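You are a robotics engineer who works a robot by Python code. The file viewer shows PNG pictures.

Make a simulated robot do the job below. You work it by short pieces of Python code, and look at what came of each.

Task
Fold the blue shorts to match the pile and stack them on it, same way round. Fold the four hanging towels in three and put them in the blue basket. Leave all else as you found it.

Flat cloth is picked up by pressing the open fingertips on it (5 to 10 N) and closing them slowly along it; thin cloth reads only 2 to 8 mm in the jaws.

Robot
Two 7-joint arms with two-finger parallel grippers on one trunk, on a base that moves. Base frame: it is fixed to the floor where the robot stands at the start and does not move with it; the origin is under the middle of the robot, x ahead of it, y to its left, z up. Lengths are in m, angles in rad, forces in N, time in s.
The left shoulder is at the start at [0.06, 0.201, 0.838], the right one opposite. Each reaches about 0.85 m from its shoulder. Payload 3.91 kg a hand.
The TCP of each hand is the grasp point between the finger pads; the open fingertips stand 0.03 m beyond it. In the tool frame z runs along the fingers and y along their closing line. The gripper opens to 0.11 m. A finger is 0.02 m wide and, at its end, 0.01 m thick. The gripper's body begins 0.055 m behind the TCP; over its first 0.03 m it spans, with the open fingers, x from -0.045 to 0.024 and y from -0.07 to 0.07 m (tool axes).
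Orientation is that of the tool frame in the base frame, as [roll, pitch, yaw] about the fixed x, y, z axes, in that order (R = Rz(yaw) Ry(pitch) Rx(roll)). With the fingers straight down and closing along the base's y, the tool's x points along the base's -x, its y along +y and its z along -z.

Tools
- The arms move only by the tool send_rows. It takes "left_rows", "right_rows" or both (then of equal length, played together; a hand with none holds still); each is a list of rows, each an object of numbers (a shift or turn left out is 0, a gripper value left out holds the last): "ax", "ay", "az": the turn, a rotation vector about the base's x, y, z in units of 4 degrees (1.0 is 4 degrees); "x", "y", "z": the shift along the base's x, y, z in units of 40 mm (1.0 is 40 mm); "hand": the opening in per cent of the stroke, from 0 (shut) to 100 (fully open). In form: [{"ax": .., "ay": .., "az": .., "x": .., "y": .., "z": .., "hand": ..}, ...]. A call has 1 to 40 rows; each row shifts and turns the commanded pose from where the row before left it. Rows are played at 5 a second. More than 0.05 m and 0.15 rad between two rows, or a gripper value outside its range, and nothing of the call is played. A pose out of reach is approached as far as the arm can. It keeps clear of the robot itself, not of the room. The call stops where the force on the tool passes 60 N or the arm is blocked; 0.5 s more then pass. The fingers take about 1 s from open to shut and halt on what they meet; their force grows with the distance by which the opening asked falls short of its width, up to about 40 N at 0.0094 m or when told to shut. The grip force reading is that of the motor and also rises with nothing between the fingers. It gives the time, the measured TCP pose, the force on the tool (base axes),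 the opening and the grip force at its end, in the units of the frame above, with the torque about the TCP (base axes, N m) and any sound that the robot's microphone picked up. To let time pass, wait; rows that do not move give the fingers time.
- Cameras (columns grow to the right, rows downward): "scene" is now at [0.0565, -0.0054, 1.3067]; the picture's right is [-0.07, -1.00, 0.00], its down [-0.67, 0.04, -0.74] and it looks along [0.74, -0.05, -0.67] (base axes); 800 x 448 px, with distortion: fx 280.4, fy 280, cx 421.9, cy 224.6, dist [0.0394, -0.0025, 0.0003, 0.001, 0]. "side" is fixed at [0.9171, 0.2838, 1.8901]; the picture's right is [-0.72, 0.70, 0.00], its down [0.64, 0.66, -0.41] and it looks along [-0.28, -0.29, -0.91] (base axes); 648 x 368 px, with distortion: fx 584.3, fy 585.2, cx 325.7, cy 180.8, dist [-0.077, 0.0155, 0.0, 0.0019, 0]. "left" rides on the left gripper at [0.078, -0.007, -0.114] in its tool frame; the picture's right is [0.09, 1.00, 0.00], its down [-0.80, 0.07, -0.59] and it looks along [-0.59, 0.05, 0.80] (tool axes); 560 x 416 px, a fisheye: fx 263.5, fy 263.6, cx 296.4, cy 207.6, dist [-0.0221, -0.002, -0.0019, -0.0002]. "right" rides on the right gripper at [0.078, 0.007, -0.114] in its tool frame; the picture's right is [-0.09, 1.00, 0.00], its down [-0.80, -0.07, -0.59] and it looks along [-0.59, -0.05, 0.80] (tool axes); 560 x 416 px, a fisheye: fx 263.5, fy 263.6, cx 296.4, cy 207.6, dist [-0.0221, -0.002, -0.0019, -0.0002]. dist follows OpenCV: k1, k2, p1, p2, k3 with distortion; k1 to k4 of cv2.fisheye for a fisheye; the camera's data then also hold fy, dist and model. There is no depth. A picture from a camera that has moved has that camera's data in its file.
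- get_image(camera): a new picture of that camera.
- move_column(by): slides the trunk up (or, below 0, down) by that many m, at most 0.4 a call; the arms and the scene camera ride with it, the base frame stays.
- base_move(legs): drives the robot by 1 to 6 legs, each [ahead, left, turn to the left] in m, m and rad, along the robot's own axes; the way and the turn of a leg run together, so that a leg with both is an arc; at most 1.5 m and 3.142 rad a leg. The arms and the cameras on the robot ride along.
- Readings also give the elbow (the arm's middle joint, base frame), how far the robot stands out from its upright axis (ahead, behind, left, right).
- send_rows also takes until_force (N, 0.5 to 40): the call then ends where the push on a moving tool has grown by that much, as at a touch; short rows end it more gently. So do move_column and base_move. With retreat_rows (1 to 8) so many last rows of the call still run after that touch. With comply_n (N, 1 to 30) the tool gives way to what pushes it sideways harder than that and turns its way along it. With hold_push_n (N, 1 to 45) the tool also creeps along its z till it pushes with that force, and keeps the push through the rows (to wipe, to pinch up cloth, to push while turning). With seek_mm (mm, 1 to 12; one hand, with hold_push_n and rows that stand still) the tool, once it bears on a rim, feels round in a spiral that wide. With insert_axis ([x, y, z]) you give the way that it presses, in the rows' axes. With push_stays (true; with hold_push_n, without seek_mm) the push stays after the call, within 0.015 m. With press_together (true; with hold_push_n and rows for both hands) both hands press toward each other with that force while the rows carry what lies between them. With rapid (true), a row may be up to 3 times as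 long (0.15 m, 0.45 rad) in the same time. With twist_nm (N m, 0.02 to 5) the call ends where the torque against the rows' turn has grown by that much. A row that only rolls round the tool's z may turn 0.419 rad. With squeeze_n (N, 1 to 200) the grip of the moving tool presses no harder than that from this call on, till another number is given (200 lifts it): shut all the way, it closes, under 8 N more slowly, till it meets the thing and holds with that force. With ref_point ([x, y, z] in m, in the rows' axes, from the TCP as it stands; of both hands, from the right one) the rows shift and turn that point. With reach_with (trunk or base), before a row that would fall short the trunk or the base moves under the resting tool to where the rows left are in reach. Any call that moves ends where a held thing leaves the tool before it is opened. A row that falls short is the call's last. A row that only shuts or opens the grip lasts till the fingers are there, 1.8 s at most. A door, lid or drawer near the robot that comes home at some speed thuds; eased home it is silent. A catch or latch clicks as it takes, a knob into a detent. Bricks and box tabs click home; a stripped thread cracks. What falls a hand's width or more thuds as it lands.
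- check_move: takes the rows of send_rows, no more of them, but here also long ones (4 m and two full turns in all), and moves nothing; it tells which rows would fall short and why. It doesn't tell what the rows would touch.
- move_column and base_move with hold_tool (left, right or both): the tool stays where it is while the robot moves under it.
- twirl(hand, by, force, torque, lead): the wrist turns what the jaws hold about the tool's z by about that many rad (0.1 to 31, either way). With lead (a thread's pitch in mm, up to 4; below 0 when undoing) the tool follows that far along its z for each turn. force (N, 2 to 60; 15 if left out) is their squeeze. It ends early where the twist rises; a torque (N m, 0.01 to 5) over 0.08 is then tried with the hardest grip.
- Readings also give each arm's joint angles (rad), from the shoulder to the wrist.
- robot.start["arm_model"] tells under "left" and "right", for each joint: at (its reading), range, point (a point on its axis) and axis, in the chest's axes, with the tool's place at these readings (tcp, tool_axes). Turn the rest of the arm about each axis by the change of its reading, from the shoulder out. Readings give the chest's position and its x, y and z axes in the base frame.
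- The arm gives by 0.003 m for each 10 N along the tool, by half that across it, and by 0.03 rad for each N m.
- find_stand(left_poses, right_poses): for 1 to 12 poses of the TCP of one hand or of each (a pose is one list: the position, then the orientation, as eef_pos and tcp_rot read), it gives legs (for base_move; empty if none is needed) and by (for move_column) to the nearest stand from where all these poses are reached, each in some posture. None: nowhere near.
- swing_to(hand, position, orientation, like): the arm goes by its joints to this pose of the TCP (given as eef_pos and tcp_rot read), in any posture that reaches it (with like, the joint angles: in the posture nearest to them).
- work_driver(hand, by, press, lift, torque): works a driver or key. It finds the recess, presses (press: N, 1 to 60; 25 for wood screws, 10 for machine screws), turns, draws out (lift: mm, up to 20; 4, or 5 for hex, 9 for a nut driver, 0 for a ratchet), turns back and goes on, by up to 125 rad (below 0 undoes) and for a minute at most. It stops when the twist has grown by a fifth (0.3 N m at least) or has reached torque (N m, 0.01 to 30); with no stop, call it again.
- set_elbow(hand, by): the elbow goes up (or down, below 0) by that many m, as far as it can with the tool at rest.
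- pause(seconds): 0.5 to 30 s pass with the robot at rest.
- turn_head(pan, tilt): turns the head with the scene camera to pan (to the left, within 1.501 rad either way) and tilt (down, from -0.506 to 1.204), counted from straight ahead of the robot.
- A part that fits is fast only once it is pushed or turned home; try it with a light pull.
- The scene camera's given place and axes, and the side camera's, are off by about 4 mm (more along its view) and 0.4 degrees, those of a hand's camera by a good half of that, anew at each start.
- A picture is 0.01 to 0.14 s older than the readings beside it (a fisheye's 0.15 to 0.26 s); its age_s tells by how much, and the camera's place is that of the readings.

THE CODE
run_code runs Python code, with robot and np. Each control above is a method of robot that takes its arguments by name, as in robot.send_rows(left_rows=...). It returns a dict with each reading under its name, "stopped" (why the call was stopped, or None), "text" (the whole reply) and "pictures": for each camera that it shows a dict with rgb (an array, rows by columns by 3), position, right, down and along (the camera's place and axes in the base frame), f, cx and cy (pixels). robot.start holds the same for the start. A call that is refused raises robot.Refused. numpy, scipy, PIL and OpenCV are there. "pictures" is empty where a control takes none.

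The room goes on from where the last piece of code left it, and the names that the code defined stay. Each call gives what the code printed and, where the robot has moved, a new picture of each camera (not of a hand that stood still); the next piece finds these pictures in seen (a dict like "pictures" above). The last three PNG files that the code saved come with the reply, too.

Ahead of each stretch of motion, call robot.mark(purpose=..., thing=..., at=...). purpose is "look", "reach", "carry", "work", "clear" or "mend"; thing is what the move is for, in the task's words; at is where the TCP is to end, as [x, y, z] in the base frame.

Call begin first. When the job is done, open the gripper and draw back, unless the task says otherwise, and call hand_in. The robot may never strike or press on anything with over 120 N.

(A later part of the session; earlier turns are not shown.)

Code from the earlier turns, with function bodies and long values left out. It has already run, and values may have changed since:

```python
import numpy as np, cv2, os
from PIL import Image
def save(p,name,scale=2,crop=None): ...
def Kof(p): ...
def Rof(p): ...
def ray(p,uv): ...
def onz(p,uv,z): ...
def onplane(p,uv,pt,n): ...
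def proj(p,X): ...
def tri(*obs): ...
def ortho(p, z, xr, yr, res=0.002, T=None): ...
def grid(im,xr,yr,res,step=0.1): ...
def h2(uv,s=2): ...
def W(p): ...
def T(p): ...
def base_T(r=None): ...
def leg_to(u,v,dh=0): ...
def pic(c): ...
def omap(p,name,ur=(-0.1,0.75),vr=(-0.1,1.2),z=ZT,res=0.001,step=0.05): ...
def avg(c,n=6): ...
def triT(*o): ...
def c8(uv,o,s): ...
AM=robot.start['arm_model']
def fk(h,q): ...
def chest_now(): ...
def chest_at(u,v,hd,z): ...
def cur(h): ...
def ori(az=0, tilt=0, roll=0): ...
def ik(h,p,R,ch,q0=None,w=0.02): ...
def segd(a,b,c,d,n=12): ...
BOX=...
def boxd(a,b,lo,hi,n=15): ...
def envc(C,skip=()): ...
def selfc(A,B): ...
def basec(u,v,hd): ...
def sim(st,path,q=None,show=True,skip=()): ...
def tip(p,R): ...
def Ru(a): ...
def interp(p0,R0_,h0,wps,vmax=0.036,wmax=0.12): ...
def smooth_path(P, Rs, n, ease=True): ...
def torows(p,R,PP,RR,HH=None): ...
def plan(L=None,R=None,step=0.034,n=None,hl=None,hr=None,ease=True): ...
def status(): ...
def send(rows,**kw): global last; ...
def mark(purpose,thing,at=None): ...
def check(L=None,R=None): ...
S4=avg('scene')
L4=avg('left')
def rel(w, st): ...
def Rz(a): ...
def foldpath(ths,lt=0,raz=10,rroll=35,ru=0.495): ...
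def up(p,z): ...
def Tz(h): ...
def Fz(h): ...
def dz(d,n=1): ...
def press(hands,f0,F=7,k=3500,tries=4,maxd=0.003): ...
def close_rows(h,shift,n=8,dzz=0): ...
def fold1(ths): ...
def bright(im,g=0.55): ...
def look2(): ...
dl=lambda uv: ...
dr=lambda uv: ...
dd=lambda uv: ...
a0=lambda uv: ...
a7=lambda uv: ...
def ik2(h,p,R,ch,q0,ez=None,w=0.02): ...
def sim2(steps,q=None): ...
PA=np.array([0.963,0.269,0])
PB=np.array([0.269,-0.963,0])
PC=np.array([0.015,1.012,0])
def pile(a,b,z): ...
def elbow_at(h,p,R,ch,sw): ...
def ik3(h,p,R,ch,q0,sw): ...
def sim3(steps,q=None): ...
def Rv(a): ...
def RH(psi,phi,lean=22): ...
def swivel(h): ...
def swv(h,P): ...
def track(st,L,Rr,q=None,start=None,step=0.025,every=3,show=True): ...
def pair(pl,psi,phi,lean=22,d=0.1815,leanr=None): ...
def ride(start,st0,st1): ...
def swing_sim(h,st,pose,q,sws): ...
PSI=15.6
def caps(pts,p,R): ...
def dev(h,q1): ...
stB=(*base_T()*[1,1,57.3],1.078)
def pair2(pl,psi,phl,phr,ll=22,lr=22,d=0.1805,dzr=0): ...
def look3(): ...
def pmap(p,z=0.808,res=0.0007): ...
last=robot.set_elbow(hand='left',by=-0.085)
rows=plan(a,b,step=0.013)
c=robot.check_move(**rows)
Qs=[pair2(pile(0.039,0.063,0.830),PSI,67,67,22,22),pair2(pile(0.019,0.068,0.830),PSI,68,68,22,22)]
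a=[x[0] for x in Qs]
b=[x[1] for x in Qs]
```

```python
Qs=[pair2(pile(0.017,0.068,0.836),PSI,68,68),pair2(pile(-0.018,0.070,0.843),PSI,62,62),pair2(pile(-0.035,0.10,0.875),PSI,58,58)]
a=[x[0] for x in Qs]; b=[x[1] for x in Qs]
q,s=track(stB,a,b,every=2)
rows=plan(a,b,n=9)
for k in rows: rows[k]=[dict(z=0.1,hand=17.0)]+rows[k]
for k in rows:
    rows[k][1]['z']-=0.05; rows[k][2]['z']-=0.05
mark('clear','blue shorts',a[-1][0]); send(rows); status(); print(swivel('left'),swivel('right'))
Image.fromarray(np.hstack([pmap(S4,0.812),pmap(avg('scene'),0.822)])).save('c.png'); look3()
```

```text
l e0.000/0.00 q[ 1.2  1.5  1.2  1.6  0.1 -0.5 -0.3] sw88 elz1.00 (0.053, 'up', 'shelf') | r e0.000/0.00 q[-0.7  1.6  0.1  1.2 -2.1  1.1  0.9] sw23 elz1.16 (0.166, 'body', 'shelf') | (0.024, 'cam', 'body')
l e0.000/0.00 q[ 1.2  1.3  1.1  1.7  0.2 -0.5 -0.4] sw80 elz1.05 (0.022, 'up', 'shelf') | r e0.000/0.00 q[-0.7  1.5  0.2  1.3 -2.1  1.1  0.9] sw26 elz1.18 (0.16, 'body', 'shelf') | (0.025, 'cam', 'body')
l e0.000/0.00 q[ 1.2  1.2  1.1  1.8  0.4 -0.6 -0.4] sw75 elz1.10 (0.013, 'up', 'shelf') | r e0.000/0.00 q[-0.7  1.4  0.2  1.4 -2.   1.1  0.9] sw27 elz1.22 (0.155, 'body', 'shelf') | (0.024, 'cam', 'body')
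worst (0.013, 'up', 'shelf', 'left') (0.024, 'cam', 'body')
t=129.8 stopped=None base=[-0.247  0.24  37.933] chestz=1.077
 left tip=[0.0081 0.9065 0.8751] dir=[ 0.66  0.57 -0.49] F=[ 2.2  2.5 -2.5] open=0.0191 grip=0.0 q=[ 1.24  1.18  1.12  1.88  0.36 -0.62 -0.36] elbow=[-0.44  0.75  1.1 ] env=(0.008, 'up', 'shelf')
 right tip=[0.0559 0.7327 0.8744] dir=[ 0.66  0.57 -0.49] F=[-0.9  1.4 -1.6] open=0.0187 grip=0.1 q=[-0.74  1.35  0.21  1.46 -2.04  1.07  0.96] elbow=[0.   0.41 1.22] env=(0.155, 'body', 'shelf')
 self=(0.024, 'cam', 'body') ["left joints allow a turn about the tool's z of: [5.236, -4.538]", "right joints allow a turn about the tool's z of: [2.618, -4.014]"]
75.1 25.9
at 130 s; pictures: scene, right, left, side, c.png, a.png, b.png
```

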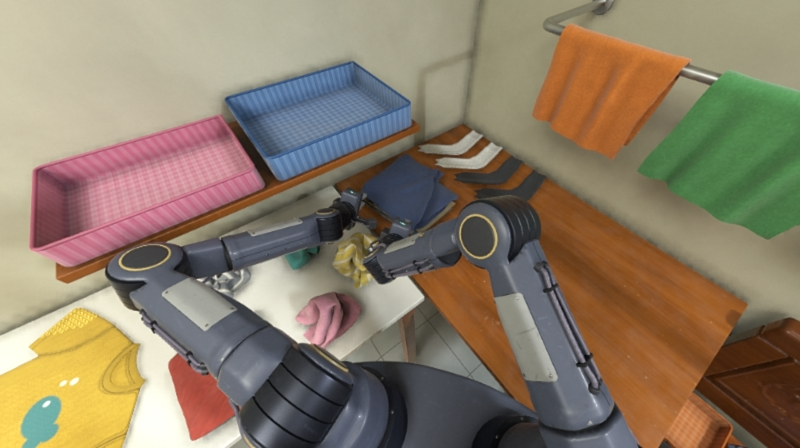

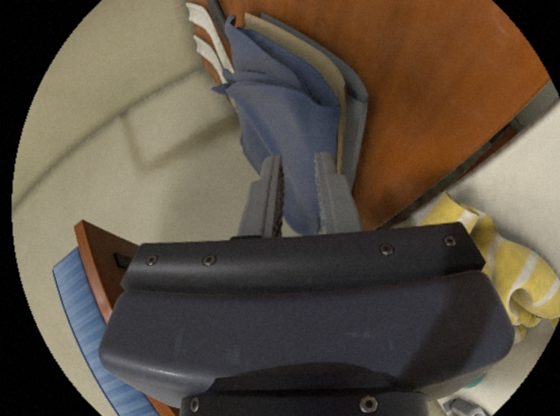

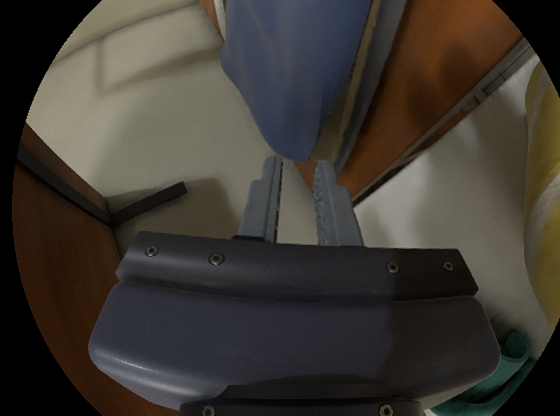

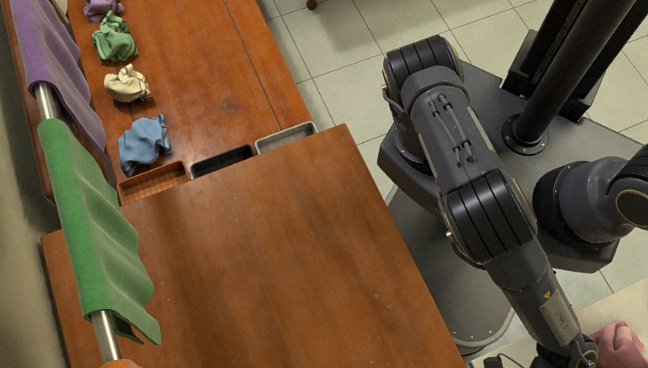

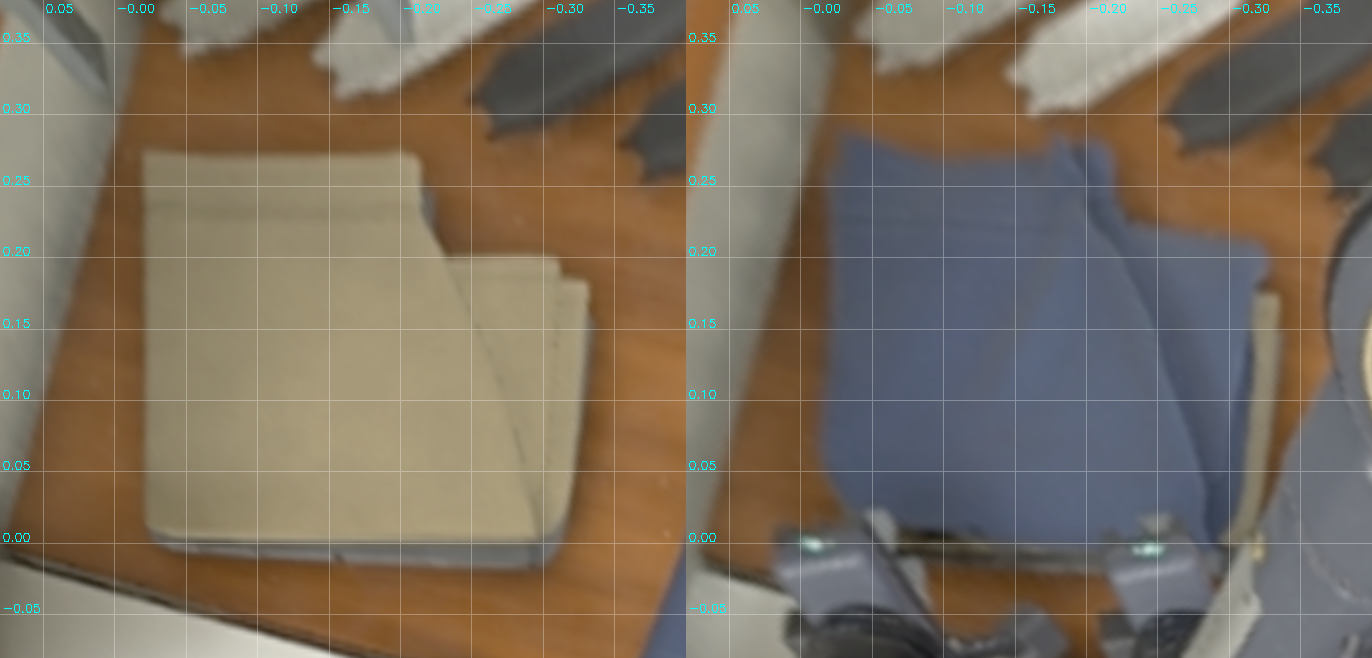

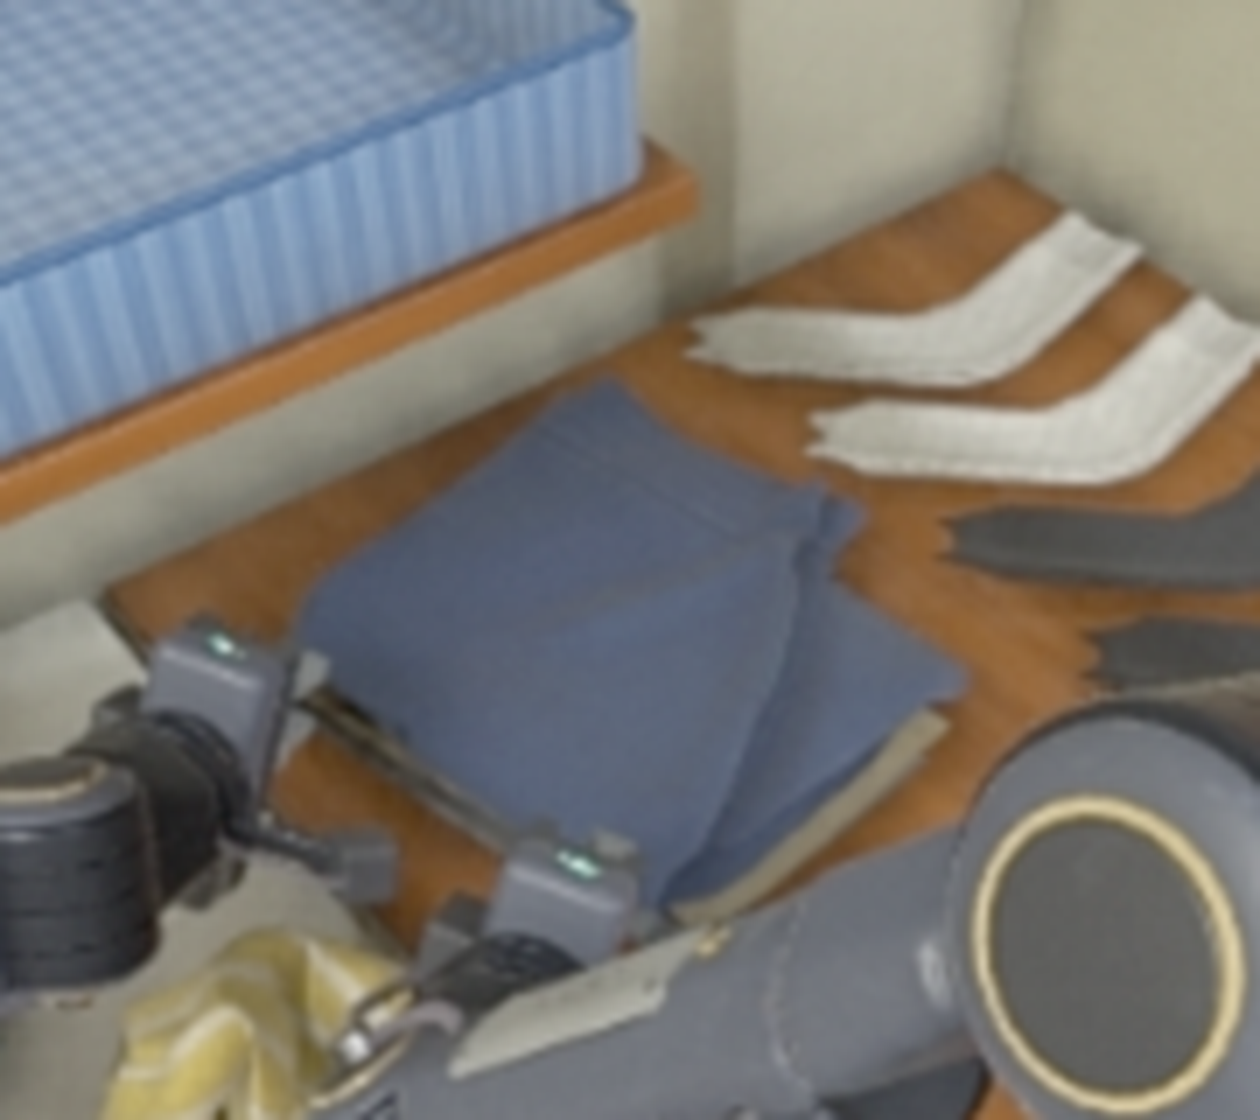

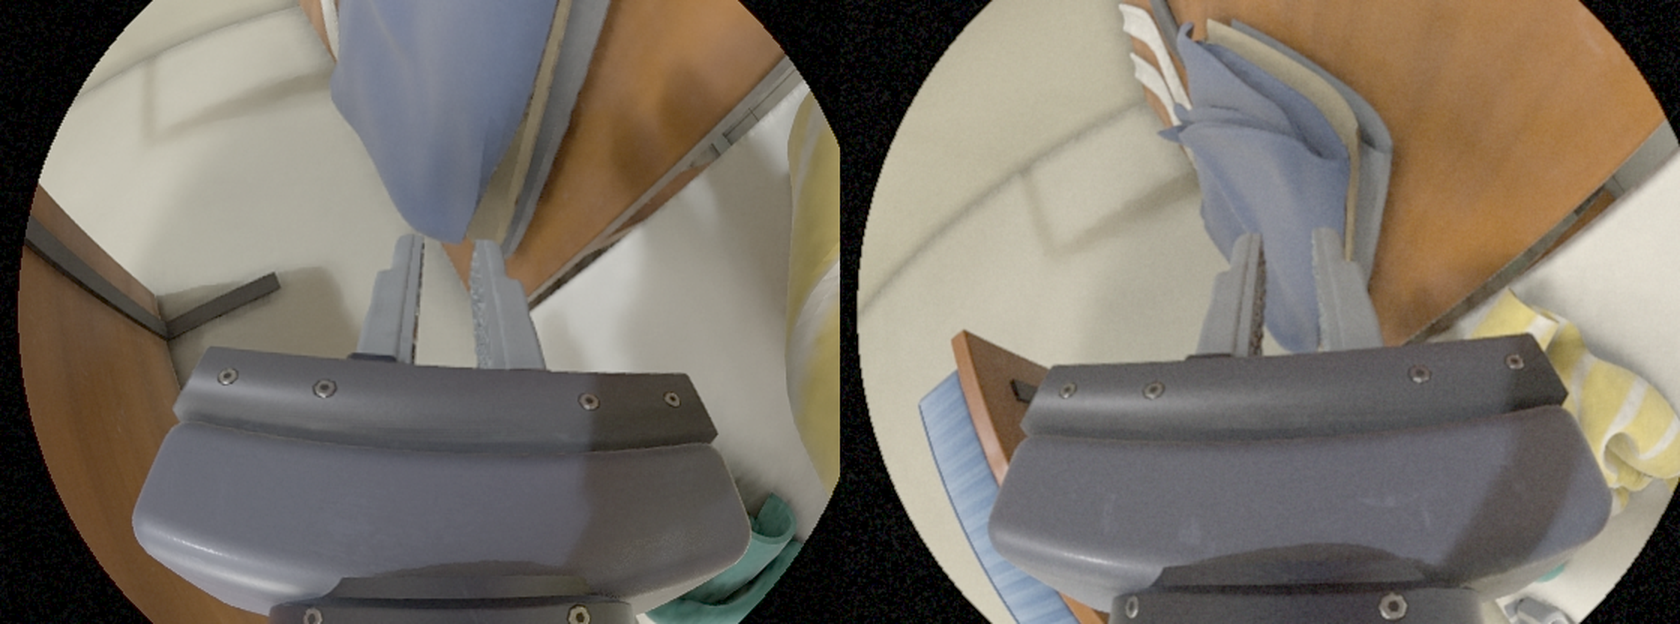

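```python
def TH(h,phi,toe=15,psi=0): return Rz(psi)@Rv(phi)@(ori(90,-toe) if h=='left' else ori(-90,-toe))
HW=0.085
def two(u,vc,z,phi,toe=15,hw=None,psi=0):
    hw=hw or HW; d=Rz(psi)@np.array([0,hw,0]); c=np.array([u,vc,z])
    return tip(c+d,TH('left',phi,toe,psi)),tip(c-d,TH('right',phi,toe,psi))
def unz(L): return [x[0] for x in L],[x[1] for x in L]
BOXT=BOX['towels']
def plate_clear(st,C):
    c,Cm=chest_at(*st); best=9
    for n,a,b,r in C:
        if n in('sh','up'): continue
        P=(a+(b-a)*np.linspace(0,1,10)[:,None]-c)@Cm
        dx=np.maximum(0,P[:,0]-(0.19-1.1*np.minimum(np.abs(P[:,1]),0.25)**2)); dy=np.maximum(0,np.abs(P[:,1])-0.25); dzz=np.maximum(0,P[:,2]+0.14)
        best=min(best,float(np.sqrt(dx**2+dy**2+dzz**2).min()-r))
    return round(best,3)
def track(st,L,Rr,q=None,start=None,step=0.025,every=3,show=True,skip=()):
    ch=chest_at(*st); q=dict(q or {h:np.array(last[h+'_joint angles']) for h in ('left','right')}); start=start or {h:cur(h) for h in ('left','right')}
    spec={h:w for h,w in (('left',L),('right',Rr)) if w is not None}
    PR={h:([start[h][0]]+[w[0] for w in spec[h]],[start[h][1]]+[w[1] for w in spec[h]]) for h in spec}
    n=int(max(smooth_path(*PR[h],2)[2] for h in spec)/step)+2; PP={h:smooth_path(*PR[h],n,False) for h in spec}; worst=(9,);ws=(9,);wp=9;we=0;wj=9
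    C={h:caps(fk(h,q[h])[2]@ch[1].T+ch[0],*start[h]) for h in ('left','right') if h not in spec}
    for i in range(n):
        s=''
        for h in spec:
            p,R=PP[h][0][i],PP[h][1][i]; q[h],e1,e2,pts=ik(h,p,R,ch,q[h]); C[h]=caps(pts,p,R); ec=envc(C[h],skip); worst=min(worst,ec+(h,)); wp=min(wp,plate_clear(st,C[h])); we=max(we,e1,e2/5)
            lo,hi=np.array(AM[h]['range']).T; wj=min(wj,np.minimum(q[h]-lo,hi-q[h]).min())
            s+='%s e%.3f q%s sw%.0f elz%.2f %s | '%(h[0],max(e1,e2/5),np.round(q[h],1),swv(h,pts),pts[3,2],ec)
        sc=selfc(C['left'],C['right']); ws=min(ws,sc); s+=str(sc)
        if show and ((n-1-i)%every==0): print(s)
    print('   WORST env',worst,'self',ws,'plate',wp,'err %.3f joint margin %.2f'%(we,wj))
    st2=dict(start); st2.update({h:spec[h][-1] for h in spec}); track.ok=(worst[0]>0.012 and we<0.003)
    return q,st2
def initq(st,poses,sw):
    ch=chest_at(*st)
    return {'left':ik3('left',*poses[0],ch,[0.3,1.2,0.9,1.2,0,-1.2,0],sw)[0],'right':ik3('right',*poses[1],ch,[-0.3,1.2,-0.9*-1,1.2,0,-1.2,0],sw)[0]}
stR=(-0.30,0.26,0,1.078); stF=(-0.45,0.26,0,1.078); vc=0.26
for sw in (45,70):
    print('==== swivel',sw)
    g=two(0.44,vc,1.14,145); q=initq(stR,g,sw); s={'left':g[0],'right':g[1]}; print(q)
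    kw=dict(every=100,skip=('towels',))
    q,s=track(stR,*unz([two(0.36,vc,1.16,110),two(0.24,vc,1.17,70)]),q,s,**kw)
    s=ride(s,stR,stF)
    q,s=track(stF,*unz([two(0.02,vc,1.15,35),two(-0.01,vc,1.10,10)]),q,s,**kw)
    q,s=track(stF,*unz([two(0.12,vc,0.99,5),two(0.24,vc,0.885,15)]),q,s,**kw)
    q,s=track(stF,*unz([two(0.19,vc,0.85,35),two(0.13,vc,0.805,55)]),q,s,**kw)
    q,s=track(stF,*unz([two(0.05,vc,0.83,50),two(-0.05,vc,0.81,45),two(-0.045,vc,0.765,45),two(-0.005,vc,0.783,45)]),q,s,**kw)
    q,s=track(stF,*unz([two(-0.06,vc,0.795,30),two(-0.13,vc,0.81,15)]),q,s,**kw)
    q,s=track(stF,*unz([two(-0.04,vc,0.88,0),two(0.065,vc,0.81,-35)]),q,s,**kw)
```

```text
==== swivel 45
{'left': array([ 0.1821,  1.3696,  0.4225,  1.0166, -0.8968, -1.4835,  1.1308]), 'right': array([ 0.1814,  1.3693,  0.4216,  1.0172, -0.8957, -1.4839,  1.1303])}
l e0.000 q[ 0.1  0.2  0.5  2.1  0.8 -0.4  0.5] sw27 elz1.39 (0.255, 'up', 'baskets') | r e0.000 q[ 0.1  0.2  0.5  2.1  0.9 -0.4  0.5] sw27 elz1.39 (0.437, 'fing', 'wallB') | (0.04, 'cam', 'cam')
   WORST env (0.186, 'up', 'baskets', 'left') self (0.04, 'cam', 'cam') plate 0.251 err 0.000 joint margin 0.54
l e0.000 q[ 0.1  0.3  0.6  1.7  2.8 -1.1 -1. ] sw34 elz1.38 (0.249, 'up', 'baskets') | r e0.000 q[ 0.1  0.3  0.6  1.7  2.8 -1.1 -1. ] sw34 elz1.38 (0.6, 'cam', 'baskets') | (0.04, 'cam', 'cam')
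   WORST env (0.249, 'up', 'baskets', 'left') self (0.04, 'cam', 'cam') plate 0.296 err 0.000 joint margin 0.08
l e0.000 q[ 0.1  1.1  0.4  1.   2.5 -0.9 -1.2] sw43 elz1.20 (0.242, 'up', 'baskets') | r e0.000 q[ 0.1  1.1  0.4  1.   2.5 -0.9 -1.2] sw43 elz1.20 (0.393, 'body', 'wallB') | (0.04, 'cam', 'cam')
   WORST env (0.234, 'up', 'baskets', 'left') self (0.04, 'cam', 'cam') plate 0.298 err 0.000 joint margin 0.11
l e0.003 q[-0.8  1.5 -1.   1.9  2.8  1.  -0.5] sw-44 elz1.18 (0.294, 'sh', 'shelf') | r e0.003 q[-0.8  1.5 -1.   1.9  2.8  1.  -0.5] sw-44 elz1.18 (0.486, 'up', 'shelf') | (-0.115, 'up', 'up')
   WORST env (0.232, 'up', 'baskets', 'left') self (-0.115, 'up', 'up') plate 0.141 err 0.003 joint margin 0.02
l e0.003 q[-1.1  1.8 -1.   2.3  2.8  1.2 -0.2] sw-63 elz1.12 (0.294, 'sh', 'shelf') | r e0.003 q[-1.1  1.8 -1.   2.3  2.8  1.2 -0.2] sw-63 elz1.11 (0.403, 'up', 'shelf') | (-0.103, 'up', 'up')
   WORST env (0.294, 'sh', 'shelf', 'left') self (-0.118, 'up', 'up') plate 0.016 err 0.017 joint margin 0.02
l e0.000 q[-1.2  1.4 -1.2  2.5  2.1  1.1  0.1] sw-52 elz1.23 (0.294, 'sh', 'shelf') | r e0.000 q[-1.2  1.4 -1.2  2.5  2.1  1.1  0.1] sw-52 elz1.23 (0.44, 'up', 'baskets') | (-0.117, 'up', 'up')
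   WORST env (0.294, 'sh', 'shelf', 'left') self (-0.117, 'up', 'up') plate 0.045 err 0.000 joint margin 0.09
l e0.000 q[-0.4  1.6 -1.3  0.8  1.1  1.8  1.4] sw-54 elz1.11 (0.294, 'sh', 'shelf') | r e0.000 q[-0.4  1.6 -1.3  0.8  1.1  1.8  1.4] sw-54 elz1.11 (0.43, 'fore', 'wallB') | (0.013, 'up', 'up')
   WORST env (0.294, 'sh', 'shelf', 'left') self (-0.118, 'up', 'up') plate 0.067 err 0.000 joint margin 0.16
==== swivel 70
{'left': array([ 0.3469,  1.4882,  0.8311,  1.0165, -1.2535, -1.2913,  1.0253]), 'right': array([ 0.3464,  1.4878,  0.8305,  1.0173, -1.2524, -1.2915,  1.0243])}
l e0.000 q[ 0.6  0.3  1.1  2.1  1.  -0.5  0.3] sw36 elz1.37 (0.224, 'up', 'baskets') | r e0.000 q[ 0.6  0.3  1.1  2.1  1.  -0.5  0.3] sw36 elz1.37 (0.437, 'fing', 'wallB') | (0.04, 'cam', 'cam')
   WORST env (0.112, 'up', 'baskets', 'left') self (0.04, 'cam', 'cam') plate 0.242 err 0.000 joint margin 0.54
l e0.000 q[ 0.5  0.5  1.2  1.7  2.5 -1.2 -0.8] sw53 elz1.33 (0.191, 'up', 'baskets') | r e0.000 q[ 0.5  0.5  1.2  1.7  2.5 -1.2 -0.8] sw53 elz1.33 (0.6, 'cam', 'baskets') | (0.04, 'cam', 'cam')
   WORST env (0.191, 'up', 'baskets', 'left') self (0.04, 'cam', 'cam') plate 0.296 err 0.000 joint margin 0.39
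l e0.000 q[ 0.2  1.2  0.9  1.   2.1 -1.1 -1.1] sw66 elz1.15 (0.2, 'up', 'shelf') | r e0.000 q[ 0.2  1.2  0.9  1.   2.1 -1.1 -1.1] sw66 elz1.15 (0.393, 'body', 'wallB') | (0.04, 'cam', 'cam')
   WORST env (0.17, 'up', 'baskets', 'left') self (0.04, 'cam', 'cam') plate 0.28 err 0.000 joint margin 0.43
l e0.000 q[ 0.7  1.4  0.8  1.9  0.2 -0.9  0.2] sw76 elz1.06 (0.087, 'up', 'shelf') | r e0.000 q[ 0.7  1.4  0.8  1.9  0.2 -0.9  0.2] sw76 elz1.06 (0.546, 'fing', 'wallB') | (0.04, 'cam', 'cam')
   WORST env (0.087, 'up', 'shelf', 'left') self (0.04, 'cam', 'cam') plate 0.172 err 0.000 joint margin 0.65
l e0.000 q[ 0.8  1.4  0.8  2.3  0.2 -1.1  0.3] sw77 elz1.05 (0.073, 'up', 'shelf') | r e0.000 q[ 0.8  1.4  0.8  2.3  0.2 -1.1  0.3] sw77 elz1.05 (0.615, 'cam', 'shelf') | (0.04, 'cam', 'cam')
   WORST env (0.065, 'up', 'shelf', 'left') self (0.04, 'cam', 'cam') plate 0.02 err 0.000 joint margin 0.19
l e0.000 q[ 0.7  1.1  0.9  2.5  1.1 -1.   0.2] sw70 elz1.15 (0.076, 'up', 'shelf') | r e0.000 q[ 0.7  1.1  0.9  2.5  1.1 -1.   0.2] sw70 elz1.14 (0.598, 'cam', 'shelf') | (0.04, 'cam', 'cam')
   WORST env (0.068, 'up', 'shelf', 'left') self (0.04, 'cam', 'cam') plate 0.045 err 0.000 joint margin 0.18
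l e0.000 q[ 0.3  1.5  1.1  0.8  2.2 -1.8 -1. ] sw82 elz1.05 (0.207, 'up', 'shelf') | r e0.000 q[ 0.3  1.5  1.1  0.8  2.2 -1.8 -1. ] sw82 elz1.05 (0.43, 'fore', 'wallB') | (0.04, 'cam', 'cam')
   WORST env (0.078, 'up', 'baskets', 'left') self (0.04, 'cam', 'cam') plate 0.067 err 0.000 joint margin 0.24
at 130 s; pictures: none, as the robot has not moved
```

```python
for pl,Rl in (([0.17,0.72,0.96],RH(10,85,10)),([0.20,0.74,0.96],RH(15,90,5))):
    wl=[tip([0.06,0.85,0.905],RH(PSI,70,18)),tip(pl,Rl)]; wr=[tip([0.13,0.62,0.91],RH(PSI,62,22)),tip([0.27,0.40,0.95],RH(15,70,22))]
    q,s=track(stB,wl,wr,every=3)
    for f in (0.33,0.66,1):
        st=tuple(np.array(stB)*(1-f)+f*np.array([-0.28,0.26,12,1.078])); s2=ride(s,stB,st); ch=chest_at(*st)
        print(np.round(st,2),basec(*st[:3]),[envc(caps(fk(h,q[h])[2]@ch[1].T+ch[0],*s2[h])) for h in s2],[np.round(s2[h][0],2) for h in s2])
for st in ((-0.28,0.26,12,1.078),(-0.27,0.265,8,1.078),(-0.275,0.255,16,1.078)):
    g=two(0.44,0.545,1.14,145); ch=chest_at(*st); print(st,basec(*st[:3]))
    for h,x in zip(('left','right'),g):
        for sw in (60,75):
            qq,e1,e2,pts=ik3(h,*x,ch,[0.3,1.2,0.9,1.2,0,-1.2,0],sw); print('  ',h,sw,round(e1,3),np.round(qq,2),round(np.linalg.norm(pts[5]-pts[1]),3),envc(caps(pts,*x),('towels',)))
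```

```text
l e0.000 q[ 1.2  1.3  1.2  1.9  0.2 -0.7 -0.3] sw82 elz1.06 (0.018, 'up', 'shelf') | r e0.000 q[-0.7  1.2  0.2  1.7 -2.1  1.1  1.1] sw24 elz1.25 (0.19, 'body', 'shelf') | (0.053, 'cam', 'body')
l e0.000 q[ 1.2  1.4  1.2  2.   0.1 -0.7 -0.3] sw90 elz1.03 (0.037, 'up', 'shelf') | r e0.000 q[-0.6  1.1  0.1  1.9 -2.3  1.1  1.2] sw22 elz1.28 (0.235, 'body', 'shelf') | (0.084, 'cam', 'body')
l e0.000 q[ 1.2  1.5  1.3  2.   0.  -0.7 -0.3] sw94 elz1.01 (0.048, 'up', 'shelf') | r e0.000 q[-0.5  1.   0.1  2.1 -2.4  1.2  1.3] sw21 elz1.30 (0.285, 'body', 'shelf') | (0.116, 'cam', 'body')
l e0.000 q[ 1.1  1.5  1.3  2.  -0.  -0.7 -0.3] sw97 elz0.99 (0.062, 'up', 'shelf') | r e0.000 q[-0.4  0.9  0.   2.2 -2.6  1.2  1.3] sw19 elz1.31 (0.265, 'up', 'towels') | (0.149, 'cam', 'body')
l e0.000 q[ 1.1  1.6  1.3  2.  -0.1 -0.7 -0.2] sw101 elz0.97 (0.078, 'up', 'shelf') | r e0.000 q[-0.3  0.8 -0.1  2.4 -2.8  1.2  1.4] sw17 elz1.32 (0.236, 'body', 'towels') | (0.183, 'cam', 'body')
l e0.000 q[ 1.   1.7  1.3  2.  -0.2 -0.7 -0.2] sw105 elz0.96 (0.095, 'up', 'shelf') | r e0.017 q[ 0.8  1.   1.   2.4 -2.8  1.3  0.5] sw65 elz1.18 (0.129, 'up', 'towels') | (0.218, 'cam', 'body')
   WORST env (0.013, 'up', 'shelf', 'left') self (0.034, 'cam', 'body') plate 0.089 err 0.017 joint margin 0.02
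[-0.26  0.25 29.37  1.08] [0.057, 0.027, 0.133] [(0.088, 'up', 'shelf'), (0.176, 'up', 'towels')] [array([0.2 , 0.65, 0.96]), array([0.25, 0.31, 0.96])]
[-0.27  0.25 20.82  1.08] [0.042, 0.022, 0.125] [(0.086, 'up', 'shelf'), (0.209, 'fing', 'towels')] [array([0.24, 0.59, 0.96]), array([0.25, 0.24, 0.96])]
[-0.28  0.26 12.    1.08] [0.028, 0.03, 0.107] [(0.09, 'up', 'shelf'), (0.222, 'fing', 'towels')] [array([0.28, 0.51, 0.96]), array([0.23, 0.17, 0.96])]
l e0.000 q[ 1.2  1.3  1.2  1.9  0.2 -0.7 -0.3] sw83 elz1.06 (0.019, 'up', 'shelf') | r e0.000 q[-0.7  1.2  0.2  1.7 -2.1  1.1  1.1] sw24 elz1.25 (0.19, 'body', 'shelf') | (0.052, 'cam', 'body')
l e0.000 q[ 1.2  1.4  1.2  2.   0.1 -0.7 -0.3] sw90 elz1.02 (0.039, 'up', 'shelf') | r e0.000 q[-0.6  1.1  0.1  1.9 -2.3  1.1  1.2] sw22 elz1.28 (0.235, 'body', 'shelf') | (0.082, 'cam', 'body')
l e0.000 q[ 1.2  1.5  1.3  2.   0.  -0.7 -0.3] sw95 elz1.00 (0.057, 'up', 'shelf') | r e0.000 q[-0.5  1.   0.1  2.1 -2.4  1.2  1.3] sw21 elz1.30 (0.285, 'body', 'shelf') | (0.116, 'cam', 'body')
l e0.000 q[ 1.1  1.6  1.3  1.9 -0.1 -0.7 -0.2] sw100 elz0.97 (0.079, 'up', 'shelf') | r e0.000 q[-0.4  0.9  0.   2.2 -2.6  1.2  1.3] sw19 elz1.31 (0.265, 'up', 'towels') | (0.151, 'cam', 'body')
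l e0.000 q[ 1.   1.7  1.3  1.9 -0.2 -0.7 -0.2] sw106 elz0.95 (0.098, 'body', 'shelf') | r e0.000 q[-0.3  0.8 -0.1  2.4 -2.8  1.2  1.4] sw17 elz1.32 (0.236, 'body', 'towels') | (0.187, 'cam', 'body')
l e0.000 q[ 1.   1.8  1.3  1.8 -0.3 -0.6 -0.2] sw111 elz0.92 (0.11, 'body', 'shelf') | r e0.017 q[ 0.8  1.   1.   2.4 -2.8  1.3  0.5] sw65 elz1.18 (0.129, 'up', 'towels') | (0.226, 'cam', 'body')
   WORST env (0.013, 'up', 'shelf', 'left') self (0.033, 'cam', 'body') plate 0.089 err 0.017 joint margin 0.02
[-0.26  0.25 29.37  1.08] [0.057, 0.027, 0.133] [(0.123, 'up', 'shelf'), (0.176, 'up', 'towels')] [array([0.23, 0.67, 0.96]), array([0.25, 0.31, 0.96])]
[-0.27  0.25 20.82  1.08] [0.042, 0.022, 0.125] [(0.123, 'up', 'shelf'), (0.209, 'fing', 'towels')] [array([0.28, 0.6 , 0.96]), array([0.25, 0.24, 0.96])]
[-0.28  0.26 12.    1.08] [0.028, 0.03, 0.107] [(0.127, 'up', 'shelf'), (0.222, 'fing', 'towels')] [array([0.31, 0.52, 0.96]), array([0.23, 0.17, 0.96])]
(-0.28, 0.26, 12, 1.078) [0.028, 0.03, 0.107]
   left 60 0.0 [ 0.38  1.51  0.68  0.52 -1.44 -1.33  1.76] 0.628 (0.114, 'up', 'shelf')
   left 75 0.0 [ 0.42  1.56  0.93  0.52 -1.69 -1.27  1.76] 0.628 (0.113, 'up', 'shelf')
   right 60 0.0 [-0.04  1.6   0.66  0.78 -0.84 -1.39  0.72] 0.601 (0.232, 'body', 'wallB')
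   right 75 0.0 [ 0.02  1.67  0.9   0.78 -1.07 -1.3   0.66] 0.601 (0.232, 'body', 'wallB')
(-0.27, 0.265, 8, 1.078) [0.019, 0.034, 0.097]
   left 60 0.0 [ 0.53  1.41  0.71  0.75 -1.43 -1.36  1.64] 0.605 (0.079, 'up', 'shelf')
   left 75 0.0 [ 0.59  1.48  0.96  0.75 -1.67 -1.26  1.64] 0.605 (0.077, 'up', 'shelf')
   right 60 0.0 [-0.12  1.64  0.66  0.75 -0.84 -1.37  0.74] 0.604 (0.232, 'body', 'wallB')
   right 75 0.0 [-0.05  1.7   0.9   0.75 -1.07 -1.29  0.68] 0.604 (0.232, 'body', 'wallB')
(-0.275, 0.255, 16, 1.078) [0.031, 0.027, 0.115]
   left 60 0.0 [ 0.27  1.58  0.67  0.38 -1.45 -1.32  1.84] 0.639 (0.131, 'fore', 'shelf')
   left 75 0.0 [ 0.3   1.62  0.92  0.38 -1.7  -1.28  1.84] 0.639 (0.133, 'fore', 'shelf')
   right 60 0.0 [ 0.05  1.54  0.66  0.9  -0.83 -1.44  0.67] 0.585 (0.232, 'body', 'wallB')
   right 75 0.0 [ 0.12  1.62  0.89  0.9  -1.05 -1.34  0.6 ] 0.585 (0.232, 'body', 'wallB')
at 130 s; pictures: none, as the robot has not moved
```

```python
print(BOX)
print(stB,stR,stF)
status()
p=pic('scene'); save(p,'s.png',1.5)
p=pic('side'); save(p,'d.png',2)
```

```text
{'shelf': ([-0.57, 0.825, 1.09], [0.19, 1.14, 1.11]), 'baskets': ([-0.54, 0.835, 1.11], [0.17, 1.13, 1.175]), 'towels': ([0.42, -0.45, 1.11], [0.48, 0.72, 1.33]), 'wallL': ([-2, 1.135, 0], [1, 1.3, 2]), 'wallB': ([0.68, -2, 0], [0.9, 1.3, 2]), 'bracket': ([0.12, 0.95, 1.082], [0.15, 1.13, 1.09])}
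(np.float64(-0.24753646041138389), np.float64(0.23984418018164083), np.float64(37.932599999999994), 1.078) (-0.3, 0.26, 0, 1.078) (-0.45, 0.26, 0, 1.078)
t=129.8 stopped=None base=[-0.247  0.24  37.933] chestz=1.077
 left tip=[0.0081 0.9065 0.8751] dir=[ 0.66  0.57 -0.49] F=[ 2.2  2.5 -2.5] open=0.0191 grip=0.0 q=[ 1.24  1.18  1.12  1.88  0.36 -0.62 -0.36] elbow=[-0.44  0.75  1.1 ] env=(0.008, 'up', 'shelf')
 right tip=[0.0559 0.7327 0.8744] dir=[ 0.66  0.57 -0.49] F=[-0.9  1.4 -1.6] open=0.0187 grip=0.1 q=[-0.74  1.35  0.21  1.46 -2.04  1.07  0.96] elbow=[0.   0.41 1.22] env=(0.155, 'body', 'shelf')
 self=(0.024, 'cam', 'body') ["left joints allow a turn about the tool's z of: [5.236, -4.538]", "right joints allow a turn about the tool's z of: [2.618, -4.014]"]
at 130 s; pictures: s.png, d.png
```

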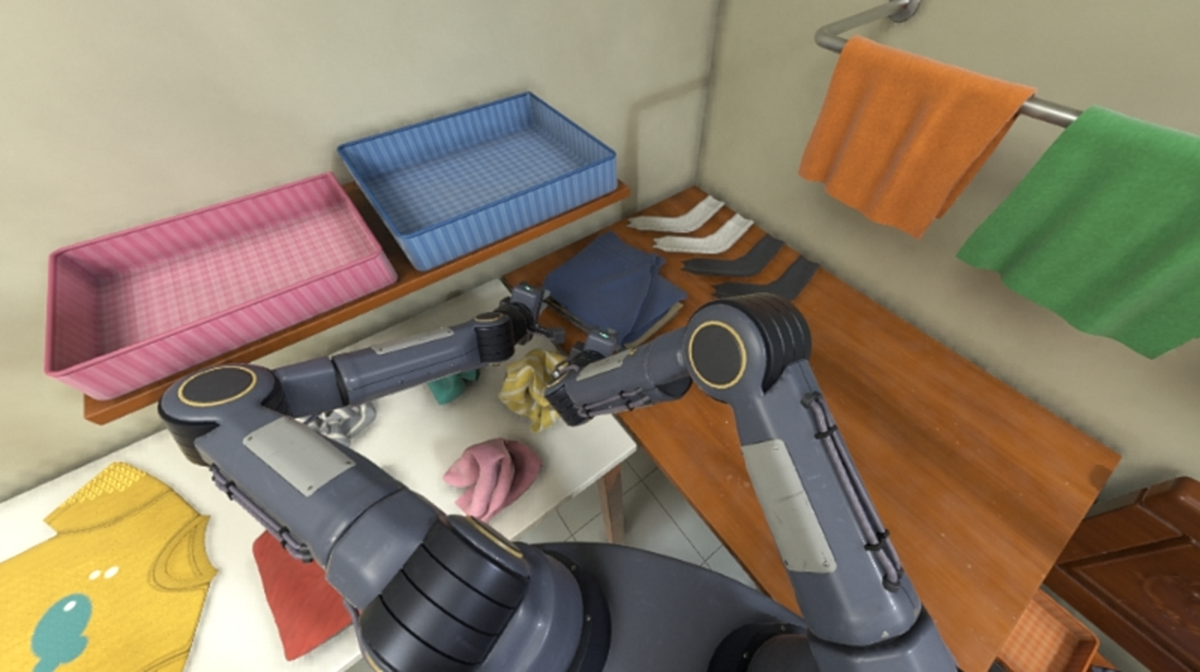

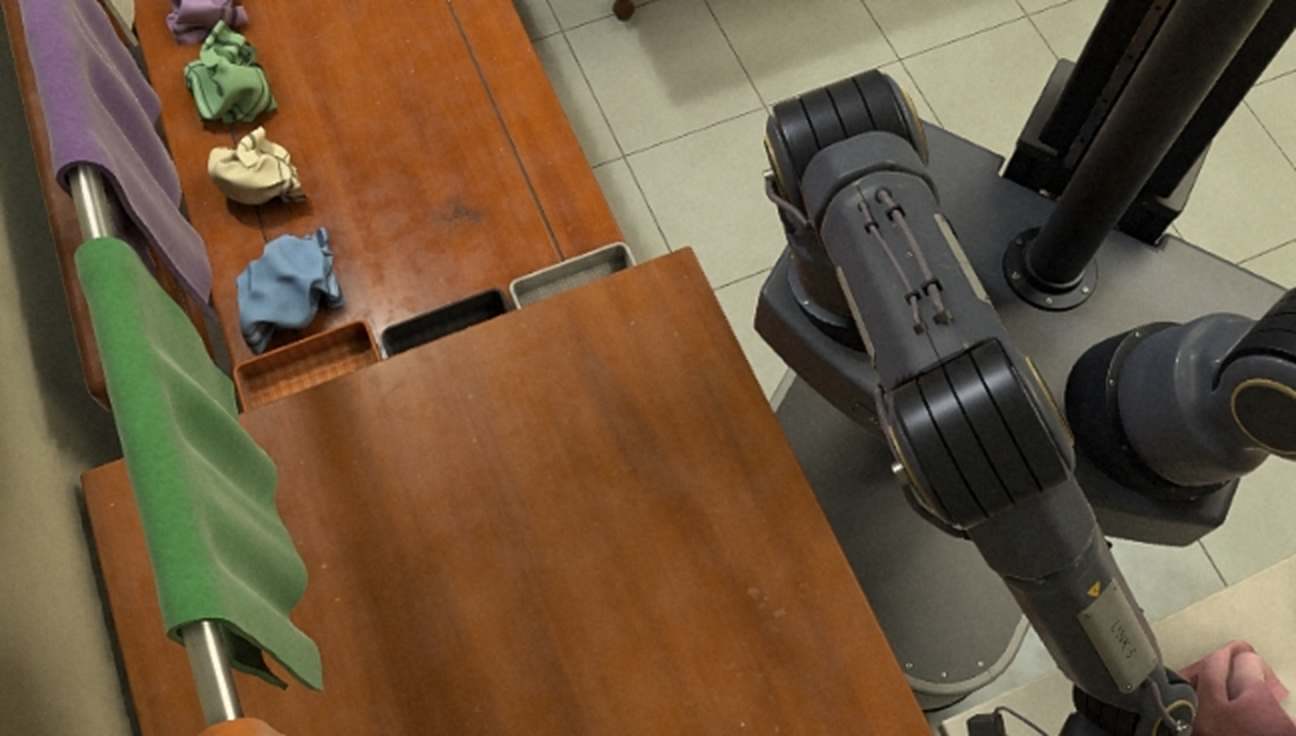

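```python
SC_B=avg('scene',6); SD_0=avg('side',8)
Lx=[tip([0.06,0.85,0.905],RH(PSI,70,18)), tip([0.19,0.74,0.95],RH(25,92,0))]
Rx=[tip([0.11,0.63,0.905],RH(PSI,60,22)), tip([0.18,0.44,0.97],RH(25,55,22))]
q1,s1=track(stB,Lx,Rx,every=2)
check(Lx,Rx)
stR=(-0.30,0.26,0,1.078)
for f in np.linspace(0,1,6):
    st=tuple(np.array(stB)*(1-f)+np.array(stR)*f); s=ride(s1,stB,st); ch=chest_at(*st)
    print(np.round(st,2),basec(*st[:3]),[ (np.round(s[h][0]+0.03*s[h][1][:,2],2),envc(caps(fk(h,q1[h])[2]@ch[1].T+ch[0],*s[h]))) for h in s])
s2=ride(s1,stB,stR)
pre=two(0.405,0.26,1.07,140)
print(initq(stR,pre,70))
```

```text
l e0.000 q[ 1.2  1.2  1.1  1.9  0.3 -0.6 -0.3] sw78 elz1.08 (0.013, 'up', 'shelf') | r e0.000 q[-0.7  1.3  0.2  1.5 -2.1  1.1  1. ] sw25 elz1.23 (0.167, 'body', 'shelf') | (0.032, 'cam', 'body')
l e0.000 q[ 1.2  1.3  1.2  1.9  0.2 -0.7 -0.3] sw84 elz1.05 (0.021, 'up', 'shelf') | r e0.000 q[-0.7  1.2  0.2  1.7 -2.1  1.1  1.1] sw24 elz1.26 (0.194, 'body', 'shelf') | (0.049, 'cam', 'body')
l e0.000 q[ 1.2  1.4  1.2  2.   0.1 -0.7 -0.3] sw90 elz1.02 (0.038, 'up', 'shelf') | r e0.000 q[-0.6  1.1  0.2  1.9 -2.2  1.1  1.1] sw23 elz1.28 (0.224, 'body', 'shelf') | (0.066, 'cam', 'body')
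l e0.000 q[ 1.2  1.5  1.3  2.   0.  -0.7 -0.3] sw95 elz1.00 (0.058, 'up', 'shelf') | r e0.000 q[-0.6  1.   0.1  2.  -2.3  1.1  1.2] sw23 elz1.30 (0.257, 'body', 'shelf') | (0.087, 'cam', 'body')
l e0.000 q[ 1.1  1.6  1.3  2.  -0.1 -0.7 -0.2] sw100 elz0.97 (0.081, 'up', 'shelf') | r e0.000 q[-0.5  0.9  0.1  2.2 -2.4  1.   1.2] sw22 elz1.32 (0.283, 'up', 'towels') | (0.109, 'cam', 'body')
l e0.000 q[ 1.1  1.7  1.3  1.9 -0.2 -0.7 -0.2] sw105 elz0.95 (0.1, 'body', 'shelf') | r e0.000 q[-0.4  0.8  0.1  2.3 -2.5  1.   1.3] sw22 elz1.34 (0.271, 'up', 'towels') | (0.126, 'cam', 'fing')
l e0.000 q[ 1.   1.8  1.3  1.9 -0.3 -0.7 -0.2] sw110 elz0.92 (0.113, 'body', 'shelf') | r e0.000 q[-0.3  0.6  0.1  2.4 -2.7  0.9  1.3] sw22 elz1.36 (0.267, 'up', 'towels') | (0.14, 'cam', 'fing')
l e0.000 q[ 1.   1.8  1.3  1.9 -0.4 -0.7 -0.2] sw115 elz0.90 (0.127, 'body', 'shelf') | r e0.000 q[-0.2  0.5  0.1  2.5 -2.8  0.8  1.3] sw21 elz1.37 (0.25, 'cam', 'towels') | (0.157, 'cam', 'fing')
   WORST env (0.013, 'up', 'shelf', 'left') self (0.032, 'cam', 'body') plate 0.093 err 0.000 joint margin 0.04
every row is in reach
[-0.25  0.24 37.93  1.08] [0.064, 0.041, 0.13] [(array([0.19, 0.74, 0.95]), (0.127, 'body', 'shelf')), (array([0.18, 0.44, 0.97]), (0.25, 'cam', 'towels'))]
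[-0.26  0.24 30.35  1.08] [0.057, 0.03, 0.132] [(array([0.24, 0.68, 0.95]), (0.151, 'up', 'shelf')), (array([0.19, 0.39, 0.97]), (0.246, 'body', 'towels'))]
[-0.27  0.25 22.76  1.08] [0.043, 0.027, 0.125] [(array([0.28, 0.62, 0.95]), (0.15, 'up', 'shelf')), (array([0.2 , 0.33, 0.97]), (0.248, 'body', 'towels'))]
[-0.28  0.25 15.17  1.08] [0.028, 0.032, 0.11] [(array([0.32, 0.54, 0.95]), (0.153, 'up', 'shelf')), (array([0.19, 0.27, 0.97]), (0.257, 'body', 'towels'))]
[-0.29  0.26  7.59  1.08] [0.027, 0.046, 0.094] [(array([0.34, 0.47, 0.95]), (0.162, 'up', 'shelf')), (array([0.18, 0.21, 0.97]), (0.27, 'fing', 'towels'))]
[-0.3   0.26  0.    1.08] [0.042, 0.065, 0.088] [(array([0.35, 0.39, 0.95]), (0.166, 'fing', 'towels')), (array([0.16, 0.16, 0.97]), (0.288, 'fing', 'towels'))]
{'left': array([ 0.4416,  1.5338,  0.7764,  1.205 , -1.238 , -1.363 ,  0.92  ]), 'right': array([ 0.4411,  1.5335,  0.7758,  1.2058, -1.2369, -1.3632,  0.919 ])}
at 130 s; pictures: scene, side
```

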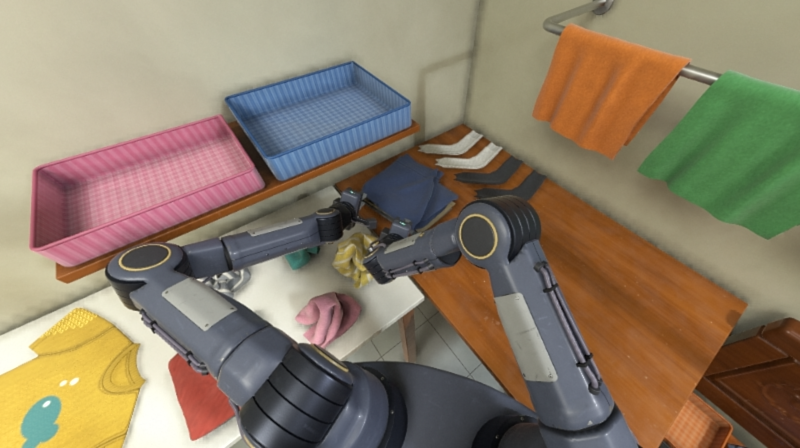

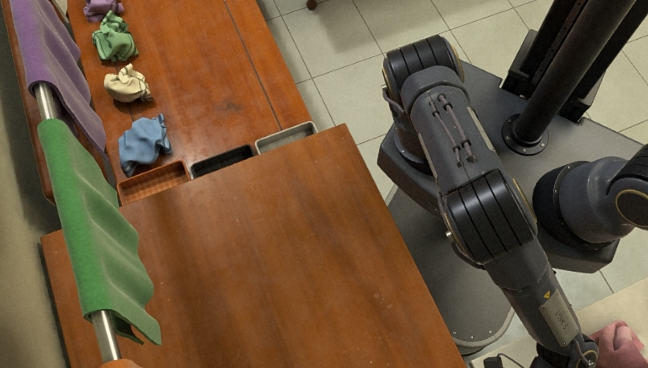

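```python
BOX['whitecloths']=([-0.9,0.56,0.7],[-0.03,1.13,0.845])
for Lx in ([tip([0.06,0.84,0.91],RH(PSI,62,18)), tip([0.18,0.72,0.98],RH(25,72,5))],
           [tip([0.07,0.85,0.91],RH(PSI,64,18)), tip([0.24,0.74,1.0],RH(30,85,5))],
           [tip([0.07,0.85,0.91],RH(PSI,62,18)), tip([0.22,0.75,0.98],RH(30,75,5))]):
    Rx=[tip([0.13,0.63,0.905],RH(PSI,60,22)), tip([0.25,0.48,0.95],RH(25,55,22))]
    q1,s1=track(stB,Lx,Rx,every=4)
    ch=chest_at(*stB); print(fk('left',q1['left'])[2][3]@ch[1].T+ch[0])
```

```text
l e0.000 q[ 1.2  1.2  1.2  1.9  0.4 -0.7 -0.3] sw78 elz1.09 (0.008, 'up', 'shelf') | r e0.000 q[-0.7  1.2  0.2  1.7 -2.1  1.1  1.1] sw24 elz1.25 (0.034, 'body', 'whitecloths') | (0.042, 'cam', 'body')
l e0.000 q[ 1.1  1.2  1.2  2.   0.3 -0.8 -0.3] sw82 elz1.08 (-0.001, 'up', 'shelf') | r e0.000 q[-0.5  1.   0.1  1.9 -2.3  1.   1.2] sw23 elz1.29 (0.081, 'body', 'whitecloths') | (0.069, 'cam', 'body')
l e0.000 q[ 0.9  1.3  1.2  2.   0.3 -1.  -0.2] sw87 elz1.07 (-0.004, 'up', 'shelf') | r e0.000 q[-0.3  0.8  0.1  2.1 -2.6  0.9  1.2] sw22 elz1.32 (0.158, 'body', 'whitecloths') | (0.098, 'cam', 'body')
l e0.000 q[ 0.8  1.4  1.3  2.   0.3 -1.1 -0.2] sw90 elz1.06 (0.002, 'up', 'shelf') | r e0.000 q[ 0.1  0.6  0.3  2.2 -2.8  0.7  1.1] sw30 elz1.33 (0.188, 'body', 'towels') | (0.127, 'cam', 'body')
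   WORST env (-0.004, 'up', 'shelf', 'left') self (0.03, 'cam', 'body') plate 0.108 err 0.000 joint margin 0.02
[-0.2797  0.7691  1.0627]
l e0.000 q[ 1.2  1.2  1.2  1.9  0.3 -0.7 -0.3] sw80 elz1.08 (0.006, 'up', 'shelf') | r e0.000 q[-0.7  1.2  0.2  1.7 -2.1  1.1  1.1] sw24 elz1.25 (0.034, 'body', 'whitecloths') | (0.04, 'cam', 'body')
l e0.000 q[ 1.   1.3  1.2  1.9  0.2 -0.9 -0.2] sw88 elz1.05 (0.009, 'up', 'shelf') | r e0.000 q[-0.5  1.   0.1  1.9 -2.3  1.   1.2] sw23 elz1.29 (0.081, 'body', 'whitecloths') | (0.062, 'cam', 'body')
l e0.000 q[ 0.8  1.5  1.3  1.9  0.1 -1.  -0.2] sw95 elz1.02 (0.028, 'up', 'shelf') | r e0.000 q[-0.3  0.8  0.1  2.1 -2.6  0.9  1.2] sw22 elz1.32 (0.158, 'body', 'whitecloths') | (0.087, 'cam', 'body')
l e0.000 q[ 0.6  1.6  1.3  1.8 -0.1 -1.1 -0.1] sw99 elz1.01 (0.051, 'up', 'shelf') | r e0.000 q[ 0.1  0.6  0.3  2.2 -2.8  0.7  1.1] sw30 elz1.33 (0.188, 'body', 'towels') | (0.114, 'cam', 'body')
   WORST env (0.004, 'up', 'shelf', 'left') self (0.029, 'cam', 'body') plate 0.108 err 0.000 joint margin 0.02
[-0.2278  0.7504  1.0076]
l e0.000 q[ 1.2  1.2  1.1  1.9  0.4 -0.7 -0.3] sw78 elz1.09 (0.006, 'up', 'shelf') | r e0.000 q[-0.7  1.2  0.2  1.7 -2.1  1.1  1.1] sw24 elz1.25 (0.034, 'body', 'whitecloths') | (0.044, 'cam', 'body')
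l e0.000 q[ 1.   1.3  1.2  1.9  0.3 -0.8 -0.3] sw83 elz1.08 (-0.003, 'up', 'shelf') | r e0.000 q[-0.5  1.   0.1  1.9 -2.3  1.   1.2] sw23 elz1.29 (0.081, 'body', 'whitecloths') | (0.072, 'cam', 'body')
l e0.000 q[ 0.9  1.4  1.2  1.9  0.3 -1.  -0.2] sw88 elz1.06 (0.001, 'up', 'shelf') | r e0.000 q[-0.3  0.8  0.1  2.1 -2.6  0.9  1.2] sw22 elz1.32 (0.158, 'body', 'whitecloths') | (0.1, 'cam', 'body')
l e0.000 q[ 0.7  1.4  1.3  1.8  0.2 -1.1 -0.1] sw92 elz1.05 (0.017, 'up', 'shelf') | r e0.000 q[ 0.1  0.6  0.3  2.2 -2.8  0.7  1.1] sw30 elz1.33 (0.188, 'body', 'towels') | (0.13, 'cam', 'body')
   WORST env (-0.003, 'up', 'shelf', 'left') self (0.031, 'cam', 'body') plate 0.108 err 0.000 joint margin 0.02
[-0.2434  0.761   1.0476]
at 130 s; pictures: none, as the robot has not moved
```

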